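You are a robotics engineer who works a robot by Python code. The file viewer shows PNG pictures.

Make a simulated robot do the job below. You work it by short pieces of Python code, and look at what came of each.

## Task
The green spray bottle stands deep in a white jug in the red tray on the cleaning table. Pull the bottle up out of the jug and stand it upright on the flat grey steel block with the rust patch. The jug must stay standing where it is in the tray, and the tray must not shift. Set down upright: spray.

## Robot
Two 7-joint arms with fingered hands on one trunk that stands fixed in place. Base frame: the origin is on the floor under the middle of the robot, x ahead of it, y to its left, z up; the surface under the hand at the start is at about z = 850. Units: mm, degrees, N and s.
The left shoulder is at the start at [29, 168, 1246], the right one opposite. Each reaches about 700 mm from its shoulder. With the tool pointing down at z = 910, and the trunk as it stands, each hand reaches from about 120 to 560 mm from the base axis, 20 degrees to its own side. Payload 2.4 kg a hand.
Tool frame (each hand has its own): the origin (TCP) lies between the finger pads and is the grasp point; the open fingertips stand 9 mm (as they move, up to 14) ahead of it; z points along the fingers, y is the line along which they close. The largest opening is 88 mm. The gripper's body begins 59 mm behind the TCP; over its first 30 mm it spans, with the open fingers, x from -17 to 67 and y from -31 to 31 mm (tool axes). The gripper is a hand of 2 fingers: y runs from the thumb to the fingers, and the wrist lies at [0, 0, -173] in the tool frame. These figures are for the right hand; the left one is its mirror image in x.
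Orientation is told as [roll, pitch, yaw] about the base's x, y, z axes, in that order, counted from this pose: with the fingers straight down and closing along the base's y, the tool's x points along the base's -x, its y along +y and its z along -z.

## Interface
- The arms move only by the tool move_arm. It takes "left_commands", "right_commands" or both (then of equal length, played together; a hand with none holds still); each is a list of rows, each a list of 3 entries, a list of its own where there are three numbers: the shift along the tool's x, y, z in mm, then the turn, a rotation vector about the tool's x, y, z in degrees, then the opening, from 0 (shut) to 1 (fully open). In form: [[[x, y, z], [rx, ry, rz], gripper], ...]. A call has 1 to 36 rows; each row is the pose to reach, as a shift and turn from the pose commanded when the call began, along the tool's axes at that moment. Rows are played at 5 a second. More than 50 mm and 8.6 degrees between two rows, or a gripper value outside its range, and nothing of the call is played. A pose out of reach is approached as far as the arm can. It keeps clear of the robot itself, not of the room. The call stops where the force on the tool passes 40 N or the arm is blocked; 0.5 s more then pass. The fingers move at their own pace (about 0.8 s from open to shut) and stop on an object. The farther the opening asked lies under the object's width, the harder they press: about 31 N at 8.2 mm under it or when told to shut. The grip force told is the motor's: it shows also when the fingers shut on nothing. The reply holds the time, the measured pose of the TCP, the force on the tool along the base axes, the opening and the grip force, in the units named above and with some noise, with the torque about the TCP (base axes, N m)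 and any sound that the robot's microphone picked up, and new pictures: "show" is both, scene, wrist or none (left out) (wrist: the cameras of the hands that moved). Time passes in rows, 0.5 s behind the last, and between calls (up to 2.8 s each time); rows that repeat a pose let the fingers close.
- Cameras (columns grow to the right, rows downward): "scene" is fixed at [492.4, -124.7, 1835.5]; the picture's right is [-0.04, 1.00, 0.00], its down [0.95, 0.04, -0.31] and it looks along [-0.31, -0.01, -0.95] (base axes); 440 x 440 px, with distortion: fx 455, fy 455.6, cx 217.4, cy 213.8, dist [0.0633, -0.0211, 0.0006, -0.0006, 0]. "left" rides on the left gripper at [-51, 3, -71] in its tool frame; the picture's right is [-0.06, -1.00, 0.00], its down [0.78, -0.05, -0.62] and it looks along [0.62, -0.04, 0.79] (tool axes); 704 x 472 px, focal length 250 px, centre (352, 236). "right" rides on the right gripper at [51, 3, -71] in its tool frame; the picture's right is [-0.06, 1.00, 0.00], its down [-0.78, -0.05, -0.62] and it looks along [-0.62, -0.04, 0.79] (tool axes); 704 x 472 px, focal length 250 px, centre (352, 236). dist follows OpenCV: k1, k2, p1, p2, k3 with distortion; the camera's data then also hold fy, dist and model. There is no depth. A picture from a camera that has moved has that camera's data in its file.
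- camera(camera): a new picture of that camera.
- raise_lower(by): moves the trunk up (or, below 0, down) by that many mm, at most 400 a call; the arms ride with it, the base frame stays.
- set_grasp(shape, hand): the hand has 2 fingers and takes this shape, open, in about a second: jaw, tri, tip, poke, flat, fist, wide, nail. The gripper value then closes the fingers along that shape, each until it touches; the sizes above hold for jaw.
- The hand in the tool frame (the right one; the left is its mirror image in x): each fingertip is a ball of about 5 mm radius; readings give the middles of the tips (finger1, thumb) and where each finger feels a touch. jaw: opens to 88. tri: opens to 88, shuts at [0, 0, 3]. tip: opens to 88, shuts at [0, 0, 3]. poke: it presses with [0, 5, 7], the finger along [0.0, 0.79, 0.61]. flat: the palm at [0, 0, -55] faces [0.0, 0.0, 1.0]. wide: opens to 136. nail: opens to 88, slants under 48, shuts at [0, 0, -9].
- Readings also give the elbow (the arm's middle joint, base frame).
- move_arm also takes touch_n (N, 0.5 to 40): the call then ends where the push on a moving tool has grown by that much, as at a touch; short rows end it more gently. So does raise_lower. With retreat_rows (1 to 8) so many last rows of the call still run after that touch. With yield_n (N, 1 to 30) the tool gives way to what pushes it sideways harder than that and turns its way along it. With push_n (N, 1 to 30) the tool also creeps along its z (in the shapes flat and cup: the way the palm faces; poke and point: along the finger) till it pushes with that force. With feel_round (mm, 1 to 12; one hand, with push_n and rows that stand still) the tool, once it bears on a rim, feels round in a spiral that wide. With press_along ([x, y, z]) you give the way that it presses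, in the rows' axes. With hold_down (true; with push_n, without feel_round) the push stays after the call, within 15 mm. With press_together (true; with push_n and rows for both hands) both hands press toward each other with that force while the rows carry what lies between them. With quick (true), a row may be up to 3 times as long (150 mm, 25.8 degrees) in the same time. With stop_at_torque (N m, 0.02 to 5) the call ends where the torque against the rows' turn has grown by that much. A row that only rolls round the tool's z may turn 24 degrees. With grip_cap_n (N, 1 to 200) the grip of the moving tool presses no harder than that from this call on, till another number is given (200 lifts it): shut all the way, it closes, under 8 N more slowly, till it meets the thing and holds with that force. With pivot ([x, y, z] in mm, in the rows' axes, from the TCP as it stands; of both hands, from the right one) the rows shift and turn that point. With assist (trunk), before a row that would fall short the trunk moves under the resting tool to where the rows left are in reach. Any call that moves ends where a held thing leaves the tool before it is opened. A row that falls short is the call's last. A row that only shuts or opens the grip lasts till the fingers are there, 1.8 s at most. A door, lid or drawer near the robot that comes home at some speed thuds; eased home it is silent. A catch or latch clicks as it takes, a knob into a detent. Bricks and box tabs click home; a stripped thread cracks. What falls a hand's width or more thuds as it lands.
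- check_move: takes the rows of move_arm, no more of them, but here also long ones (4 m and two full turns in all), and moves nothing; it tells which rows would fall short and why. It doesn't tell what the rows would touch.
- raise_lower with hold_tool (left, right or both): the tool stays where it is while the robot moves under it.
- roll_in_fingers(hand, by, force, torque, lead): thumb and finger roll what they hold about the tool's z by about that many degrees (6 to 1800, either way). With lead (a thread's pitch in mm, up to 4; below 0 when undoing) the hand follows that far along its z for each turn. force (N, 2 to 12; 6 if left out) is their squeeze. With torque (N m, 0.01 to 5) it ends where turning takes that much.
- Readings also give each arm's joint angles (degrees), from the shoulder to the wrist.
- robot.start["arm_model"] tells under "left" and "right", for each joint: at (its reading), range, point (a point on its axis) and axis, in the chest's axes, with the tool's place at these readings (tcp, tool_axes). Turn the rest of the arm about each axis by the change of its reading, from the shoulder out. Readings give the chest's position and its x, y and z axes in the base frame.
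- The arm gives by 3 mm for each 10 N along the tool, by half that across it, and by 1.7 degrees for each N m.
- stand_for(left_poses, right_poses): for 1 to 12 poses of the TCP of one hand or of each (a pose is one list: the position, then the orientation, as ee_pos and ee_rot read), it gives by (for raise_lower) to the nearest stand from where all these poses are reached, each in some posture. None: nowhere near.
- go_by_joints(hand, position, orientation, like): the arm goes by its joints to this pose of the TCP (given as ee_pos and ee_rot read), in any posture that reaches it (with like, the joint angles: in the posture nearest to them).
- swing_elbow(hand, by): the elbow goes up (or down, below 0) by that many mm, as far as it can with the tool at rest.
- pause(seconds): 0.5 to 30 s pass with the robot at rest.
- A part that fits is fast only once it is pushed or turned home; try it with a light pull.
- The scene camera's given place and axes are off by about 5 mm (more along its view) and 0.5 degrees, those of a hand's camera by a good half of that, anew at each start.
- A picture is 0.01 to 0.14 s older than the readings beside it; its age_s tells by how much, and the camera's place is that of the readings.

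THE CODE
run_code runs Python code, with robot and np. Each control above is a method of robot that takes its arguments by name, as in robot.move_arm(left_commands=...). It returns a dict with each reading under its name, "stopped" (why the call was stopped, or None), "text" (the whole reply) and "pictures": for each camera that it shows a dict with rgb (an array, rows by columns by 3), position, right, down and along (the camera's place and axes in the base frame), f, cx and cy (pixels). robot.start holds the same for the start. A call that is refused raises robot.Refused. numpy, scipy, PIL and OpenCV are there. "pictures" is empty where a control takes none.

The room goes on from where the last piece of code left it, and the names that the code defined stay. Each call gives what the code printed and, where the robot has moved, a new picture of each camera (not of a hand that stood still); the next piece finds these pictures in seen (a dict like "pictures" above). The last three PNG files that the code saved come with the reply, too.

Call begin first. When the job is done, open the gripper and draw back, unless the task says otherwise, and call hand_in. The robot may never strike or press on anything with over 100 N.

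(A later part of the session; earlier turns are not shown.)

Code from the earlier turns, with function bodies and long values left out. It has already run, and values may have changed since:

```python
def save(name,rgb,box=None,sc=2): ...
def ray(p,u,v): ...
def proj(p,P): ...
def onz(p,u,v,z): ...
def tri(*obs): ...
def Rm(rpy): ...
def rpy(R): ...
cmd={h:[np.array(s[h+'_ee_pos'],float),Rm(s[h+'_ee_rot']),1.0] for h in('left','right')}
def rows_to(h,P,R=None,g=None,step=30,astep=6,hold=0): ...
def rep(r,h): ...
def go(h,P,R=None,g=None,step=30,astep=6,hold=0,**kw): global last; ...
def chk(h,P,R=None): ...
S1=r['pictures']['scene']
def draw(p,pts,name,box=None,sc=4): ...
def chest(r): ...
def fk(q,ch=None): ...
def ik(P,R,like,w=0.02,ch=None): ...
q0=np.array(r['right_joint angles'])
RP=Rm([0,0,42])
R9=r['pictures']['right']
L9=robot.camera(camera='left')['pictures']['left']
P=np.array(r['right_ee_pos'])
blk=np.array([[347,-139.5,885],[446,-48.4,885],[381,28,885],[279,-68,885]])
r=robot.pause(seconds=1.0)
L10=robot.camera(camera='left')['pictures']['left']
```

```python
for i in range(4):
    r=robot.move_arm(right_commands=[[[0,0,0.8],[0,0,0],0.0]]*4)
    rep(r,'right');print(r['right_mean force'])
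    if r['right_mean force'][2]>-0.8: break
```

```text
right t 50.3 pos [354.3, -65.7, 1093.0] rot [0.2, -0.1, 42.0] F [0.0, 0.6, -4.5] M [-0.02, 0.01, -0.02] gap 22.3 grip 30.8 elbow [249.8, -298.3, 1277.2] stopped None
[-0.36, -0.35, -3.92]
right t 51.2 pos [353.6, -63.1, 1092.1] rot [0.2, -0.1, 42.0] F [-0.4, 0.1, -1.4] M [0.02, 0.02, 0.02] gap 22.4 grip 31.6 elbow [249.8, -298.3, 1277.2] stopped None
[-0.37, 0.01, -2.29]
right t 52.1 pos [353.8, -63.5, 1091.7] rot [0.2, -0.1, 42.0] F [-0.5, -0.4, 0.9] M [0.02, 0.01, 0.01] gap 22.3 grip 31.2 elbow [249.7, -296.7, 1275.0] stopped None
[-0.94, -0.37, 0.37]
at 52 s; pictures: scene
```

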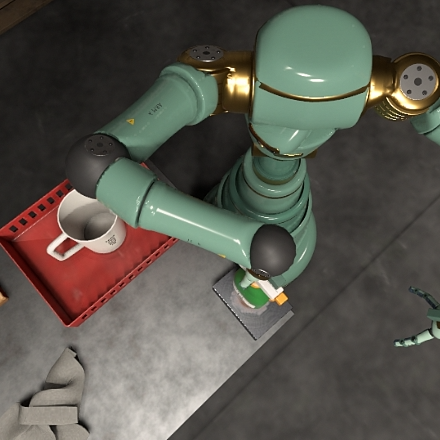

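```python
r=robot.move_arm(right_commands=[[[0,0,0],[0,0,0],g] for g in(0.2,0.26,0.32,0.4,0.6,0.8,1.0,1.0,1.0)],show='both')
rep(r,'right');print(r['right_mean force'],r['right_fingertips'],r.get('right_touch'))
cmd['right']=[np.array(r['right_ee_pos'],float),Rm(r['right_ee_rot']),1.0]
L11=robot.camera(camera='left')['pictures']['left']
save('b.png',L11['rgb'],(300,160,480,440),4)
P=cmd['right'][0]
chk('right',P+[-3,-6,50])
chk('right',P+[-3,-10,70])
```

```text
right t 56.8 pos [355.5, -66.4, 1091.6] rot [0.1, -0.1, 42.0] F [0.4, 0.0, -1.0] M [0.02, -0.01, -0.01] gap 87.5 grip 0.0 elbow [250.3, -294.8, 1275.5] stopped None
[-0.26, 0.11, -0.36] [[0.0, 50.5, 3.7], [-0.6, -50.5, 3.2]] None
every row is in reach
right fingertips at the last pose, as now bent (base frame): [[318.0, -34.0, 1136.0], [385.0, -108.0, 1137.0]]
every row is in reach
right fingertips at the last pose, as now bent (base frame): [[318.0, -38.0, 1156.0], [384.0, -112.0, 1157.0]]
at 57 s; pictures: scene, right, b.png
```

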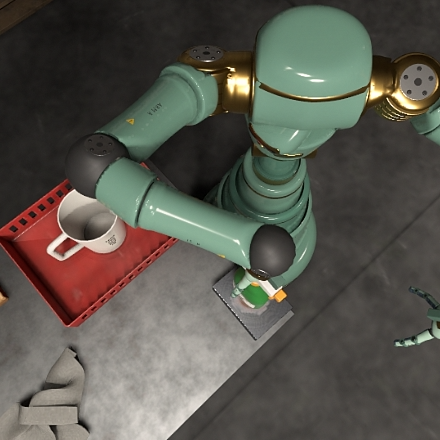

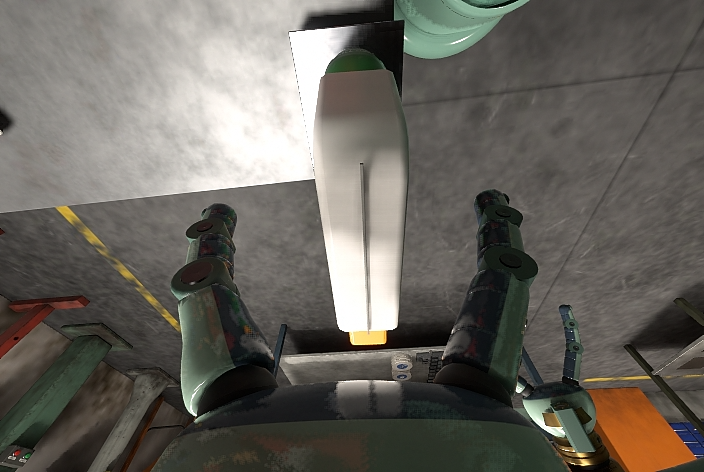

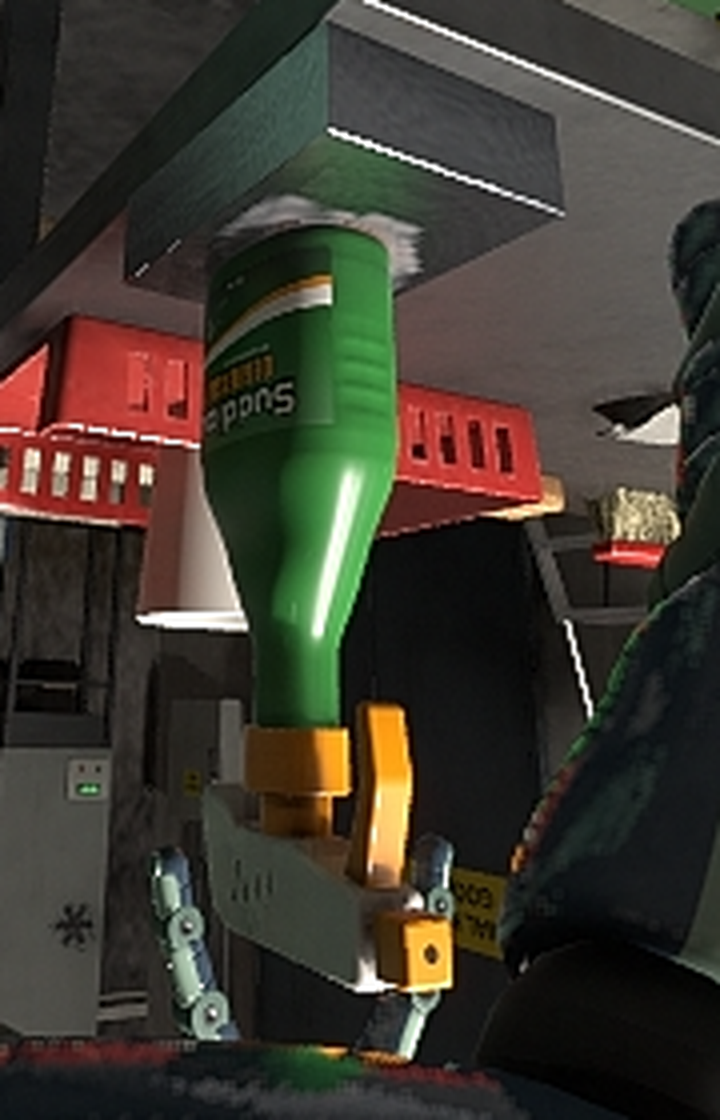

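```python
r=go('right',P+[-4,-10,70],step=8,hold=1)
assert r['stopped'] is None and r['right_ee_pos'][2]>1150
r=robot.raise_lower(by=80);rep(r,'right')
for h in cmd: cmd[h]=[np.array(r[h+'_ee_pos'],float),Rm(r[h+'_ee_rot']),1.0]
chk('right',[300,-220,1230],Rm([0,0,0]))
r=go('right',[300,-220,1230],Rm([0,0,0]),step=20,astep=5)
chk('right',[200,-397,1190],Rm([0,0,0]))
```

```text
right t 58.9 pos [350.1, -75.0, 1159.9] rot [0.1, -0.1, 42.0] F [-0.3, -0.4, 0.0] M [-0.04, 0.01, 0.01] gap 87.5 grip 0.0 elbow [230.4, -296.8, 1303.9] stopped None
right t 60.5 pos [350.0, -75.4, 1240.2] rot [0.0, 0.0, 41.9] F [-0.2, -0.7, 0.6] M [0.01, 0.03, -0.02] gap 87.5 grip 0.1 elbow [227.1, -293.2, 1381.5] stopped None
every row is in reach
right fingertips at the last pose, as now bent (base frame): [[300.0, -170.0, 1226.0], [300.0, -270.0, 1227.0]]
right t 62.8 pos [302.1, -219.5, 1231.7] rot [0.3, 0.1, 0.2] F [-0.5, -0.4, 0.1] M [0.01, -0.02, 0.0] gap 87.5 grip 0.1 elbow [129.4, -396.6, 1349.2] stopped None
every row is in reach
right fingertips at the last pose, as now bent (base frame): [[200.0, -347.0, 1186.0], [200.0, -447.0, 1187.0]]
at 63 s; pictures: scene, right, left
```

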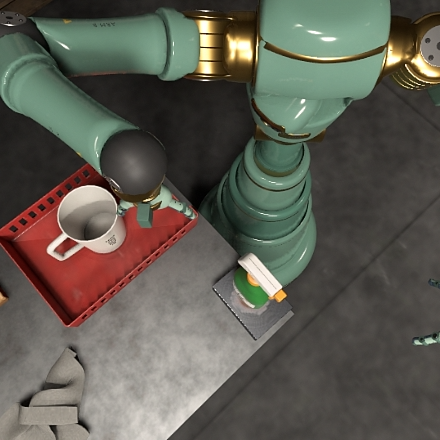

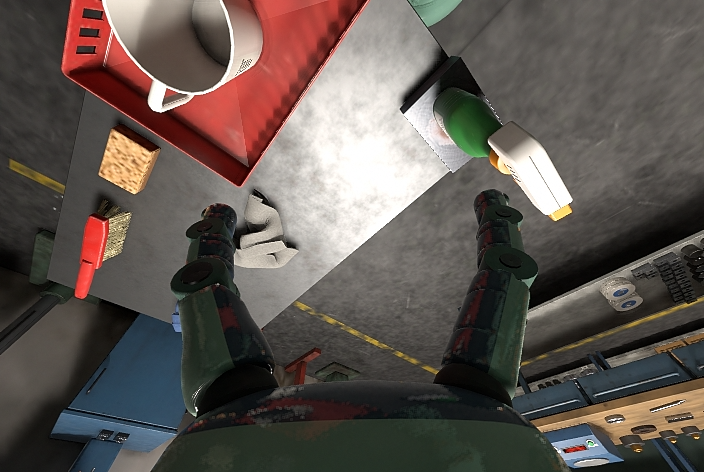

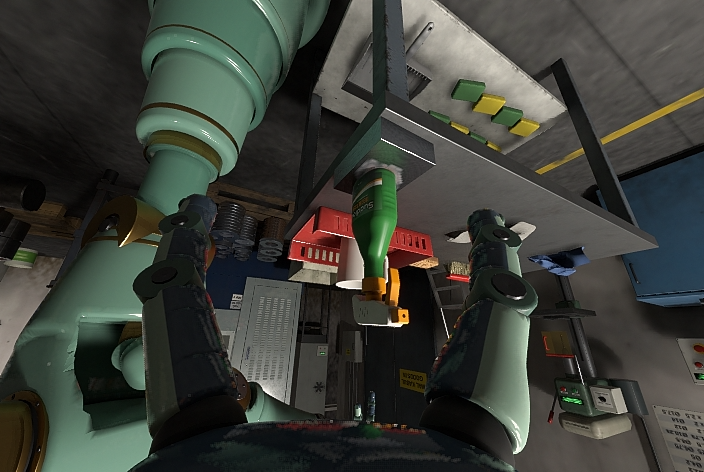

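```python
r=go('right',[200,-397,1200],Rm([0,0,0]),step=25,hold=1)
robot.pause(seconds=3)
SF=robot.camera(camera='scene')['pictures']['scene']
a=S1['rgb'][120:360,0:320];b=SF['rgb'][120:360,0:320]
d=np.clip(np.abs(a.astype(int)-b.astype(int))*3,0,255).astype(np.uint8)
save('a.png',np.hstack([a,b]),None,2.4);save('b.png',d,None,3)
```

```text
right t 66.6 pos [199.6, -397.0, 1199.9] rot [0.0, 0.2, -0.1] F [0.3, 0.8, 0.5] M [0.02, 0.02, 0.01] gap 87.5 grip 0.1 elbow [-52.2, -408.4, 1344.1] stopped None
at 70 s; pictures: scene, right, a.png, b.png
```

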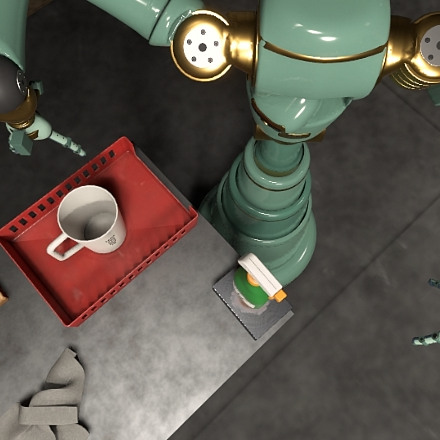

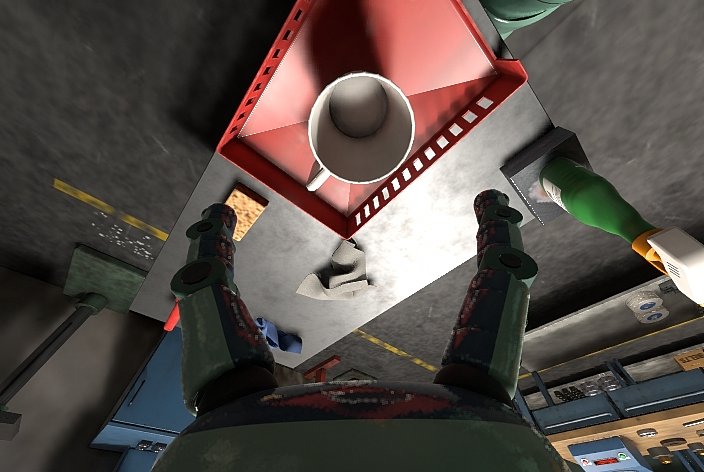

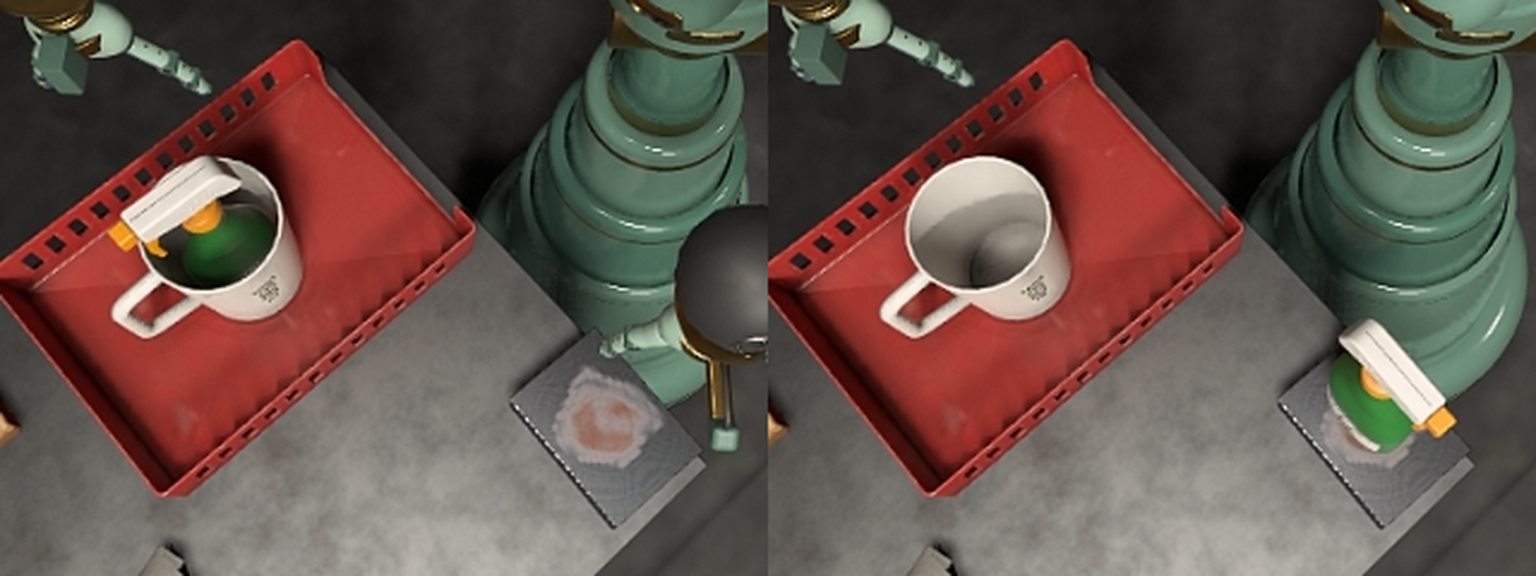

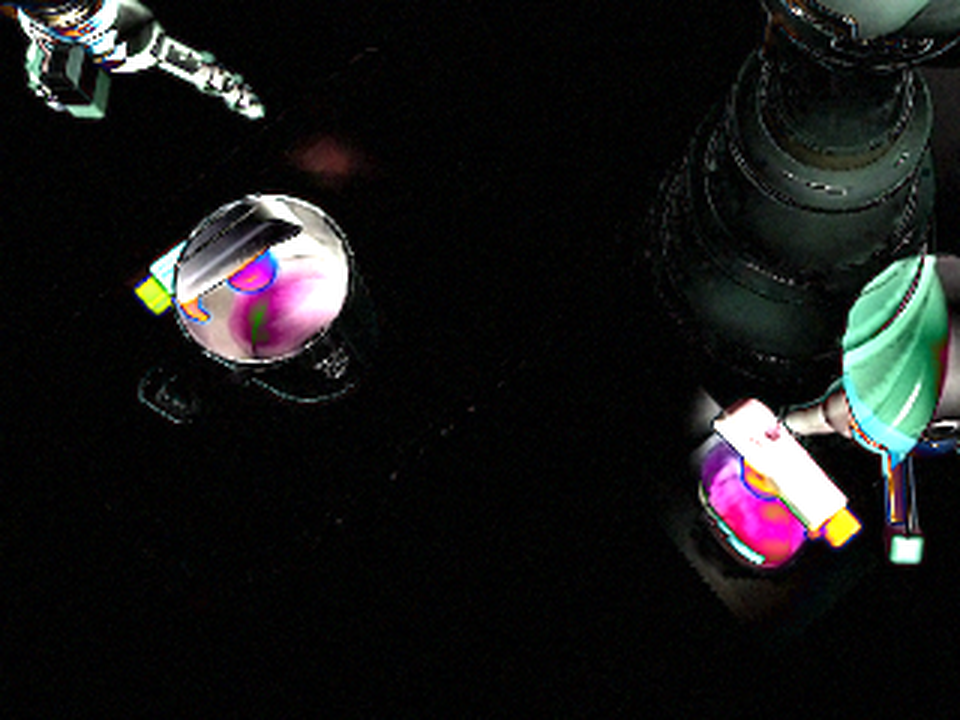

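Request:
hand_in()

```text
Handed in.
```

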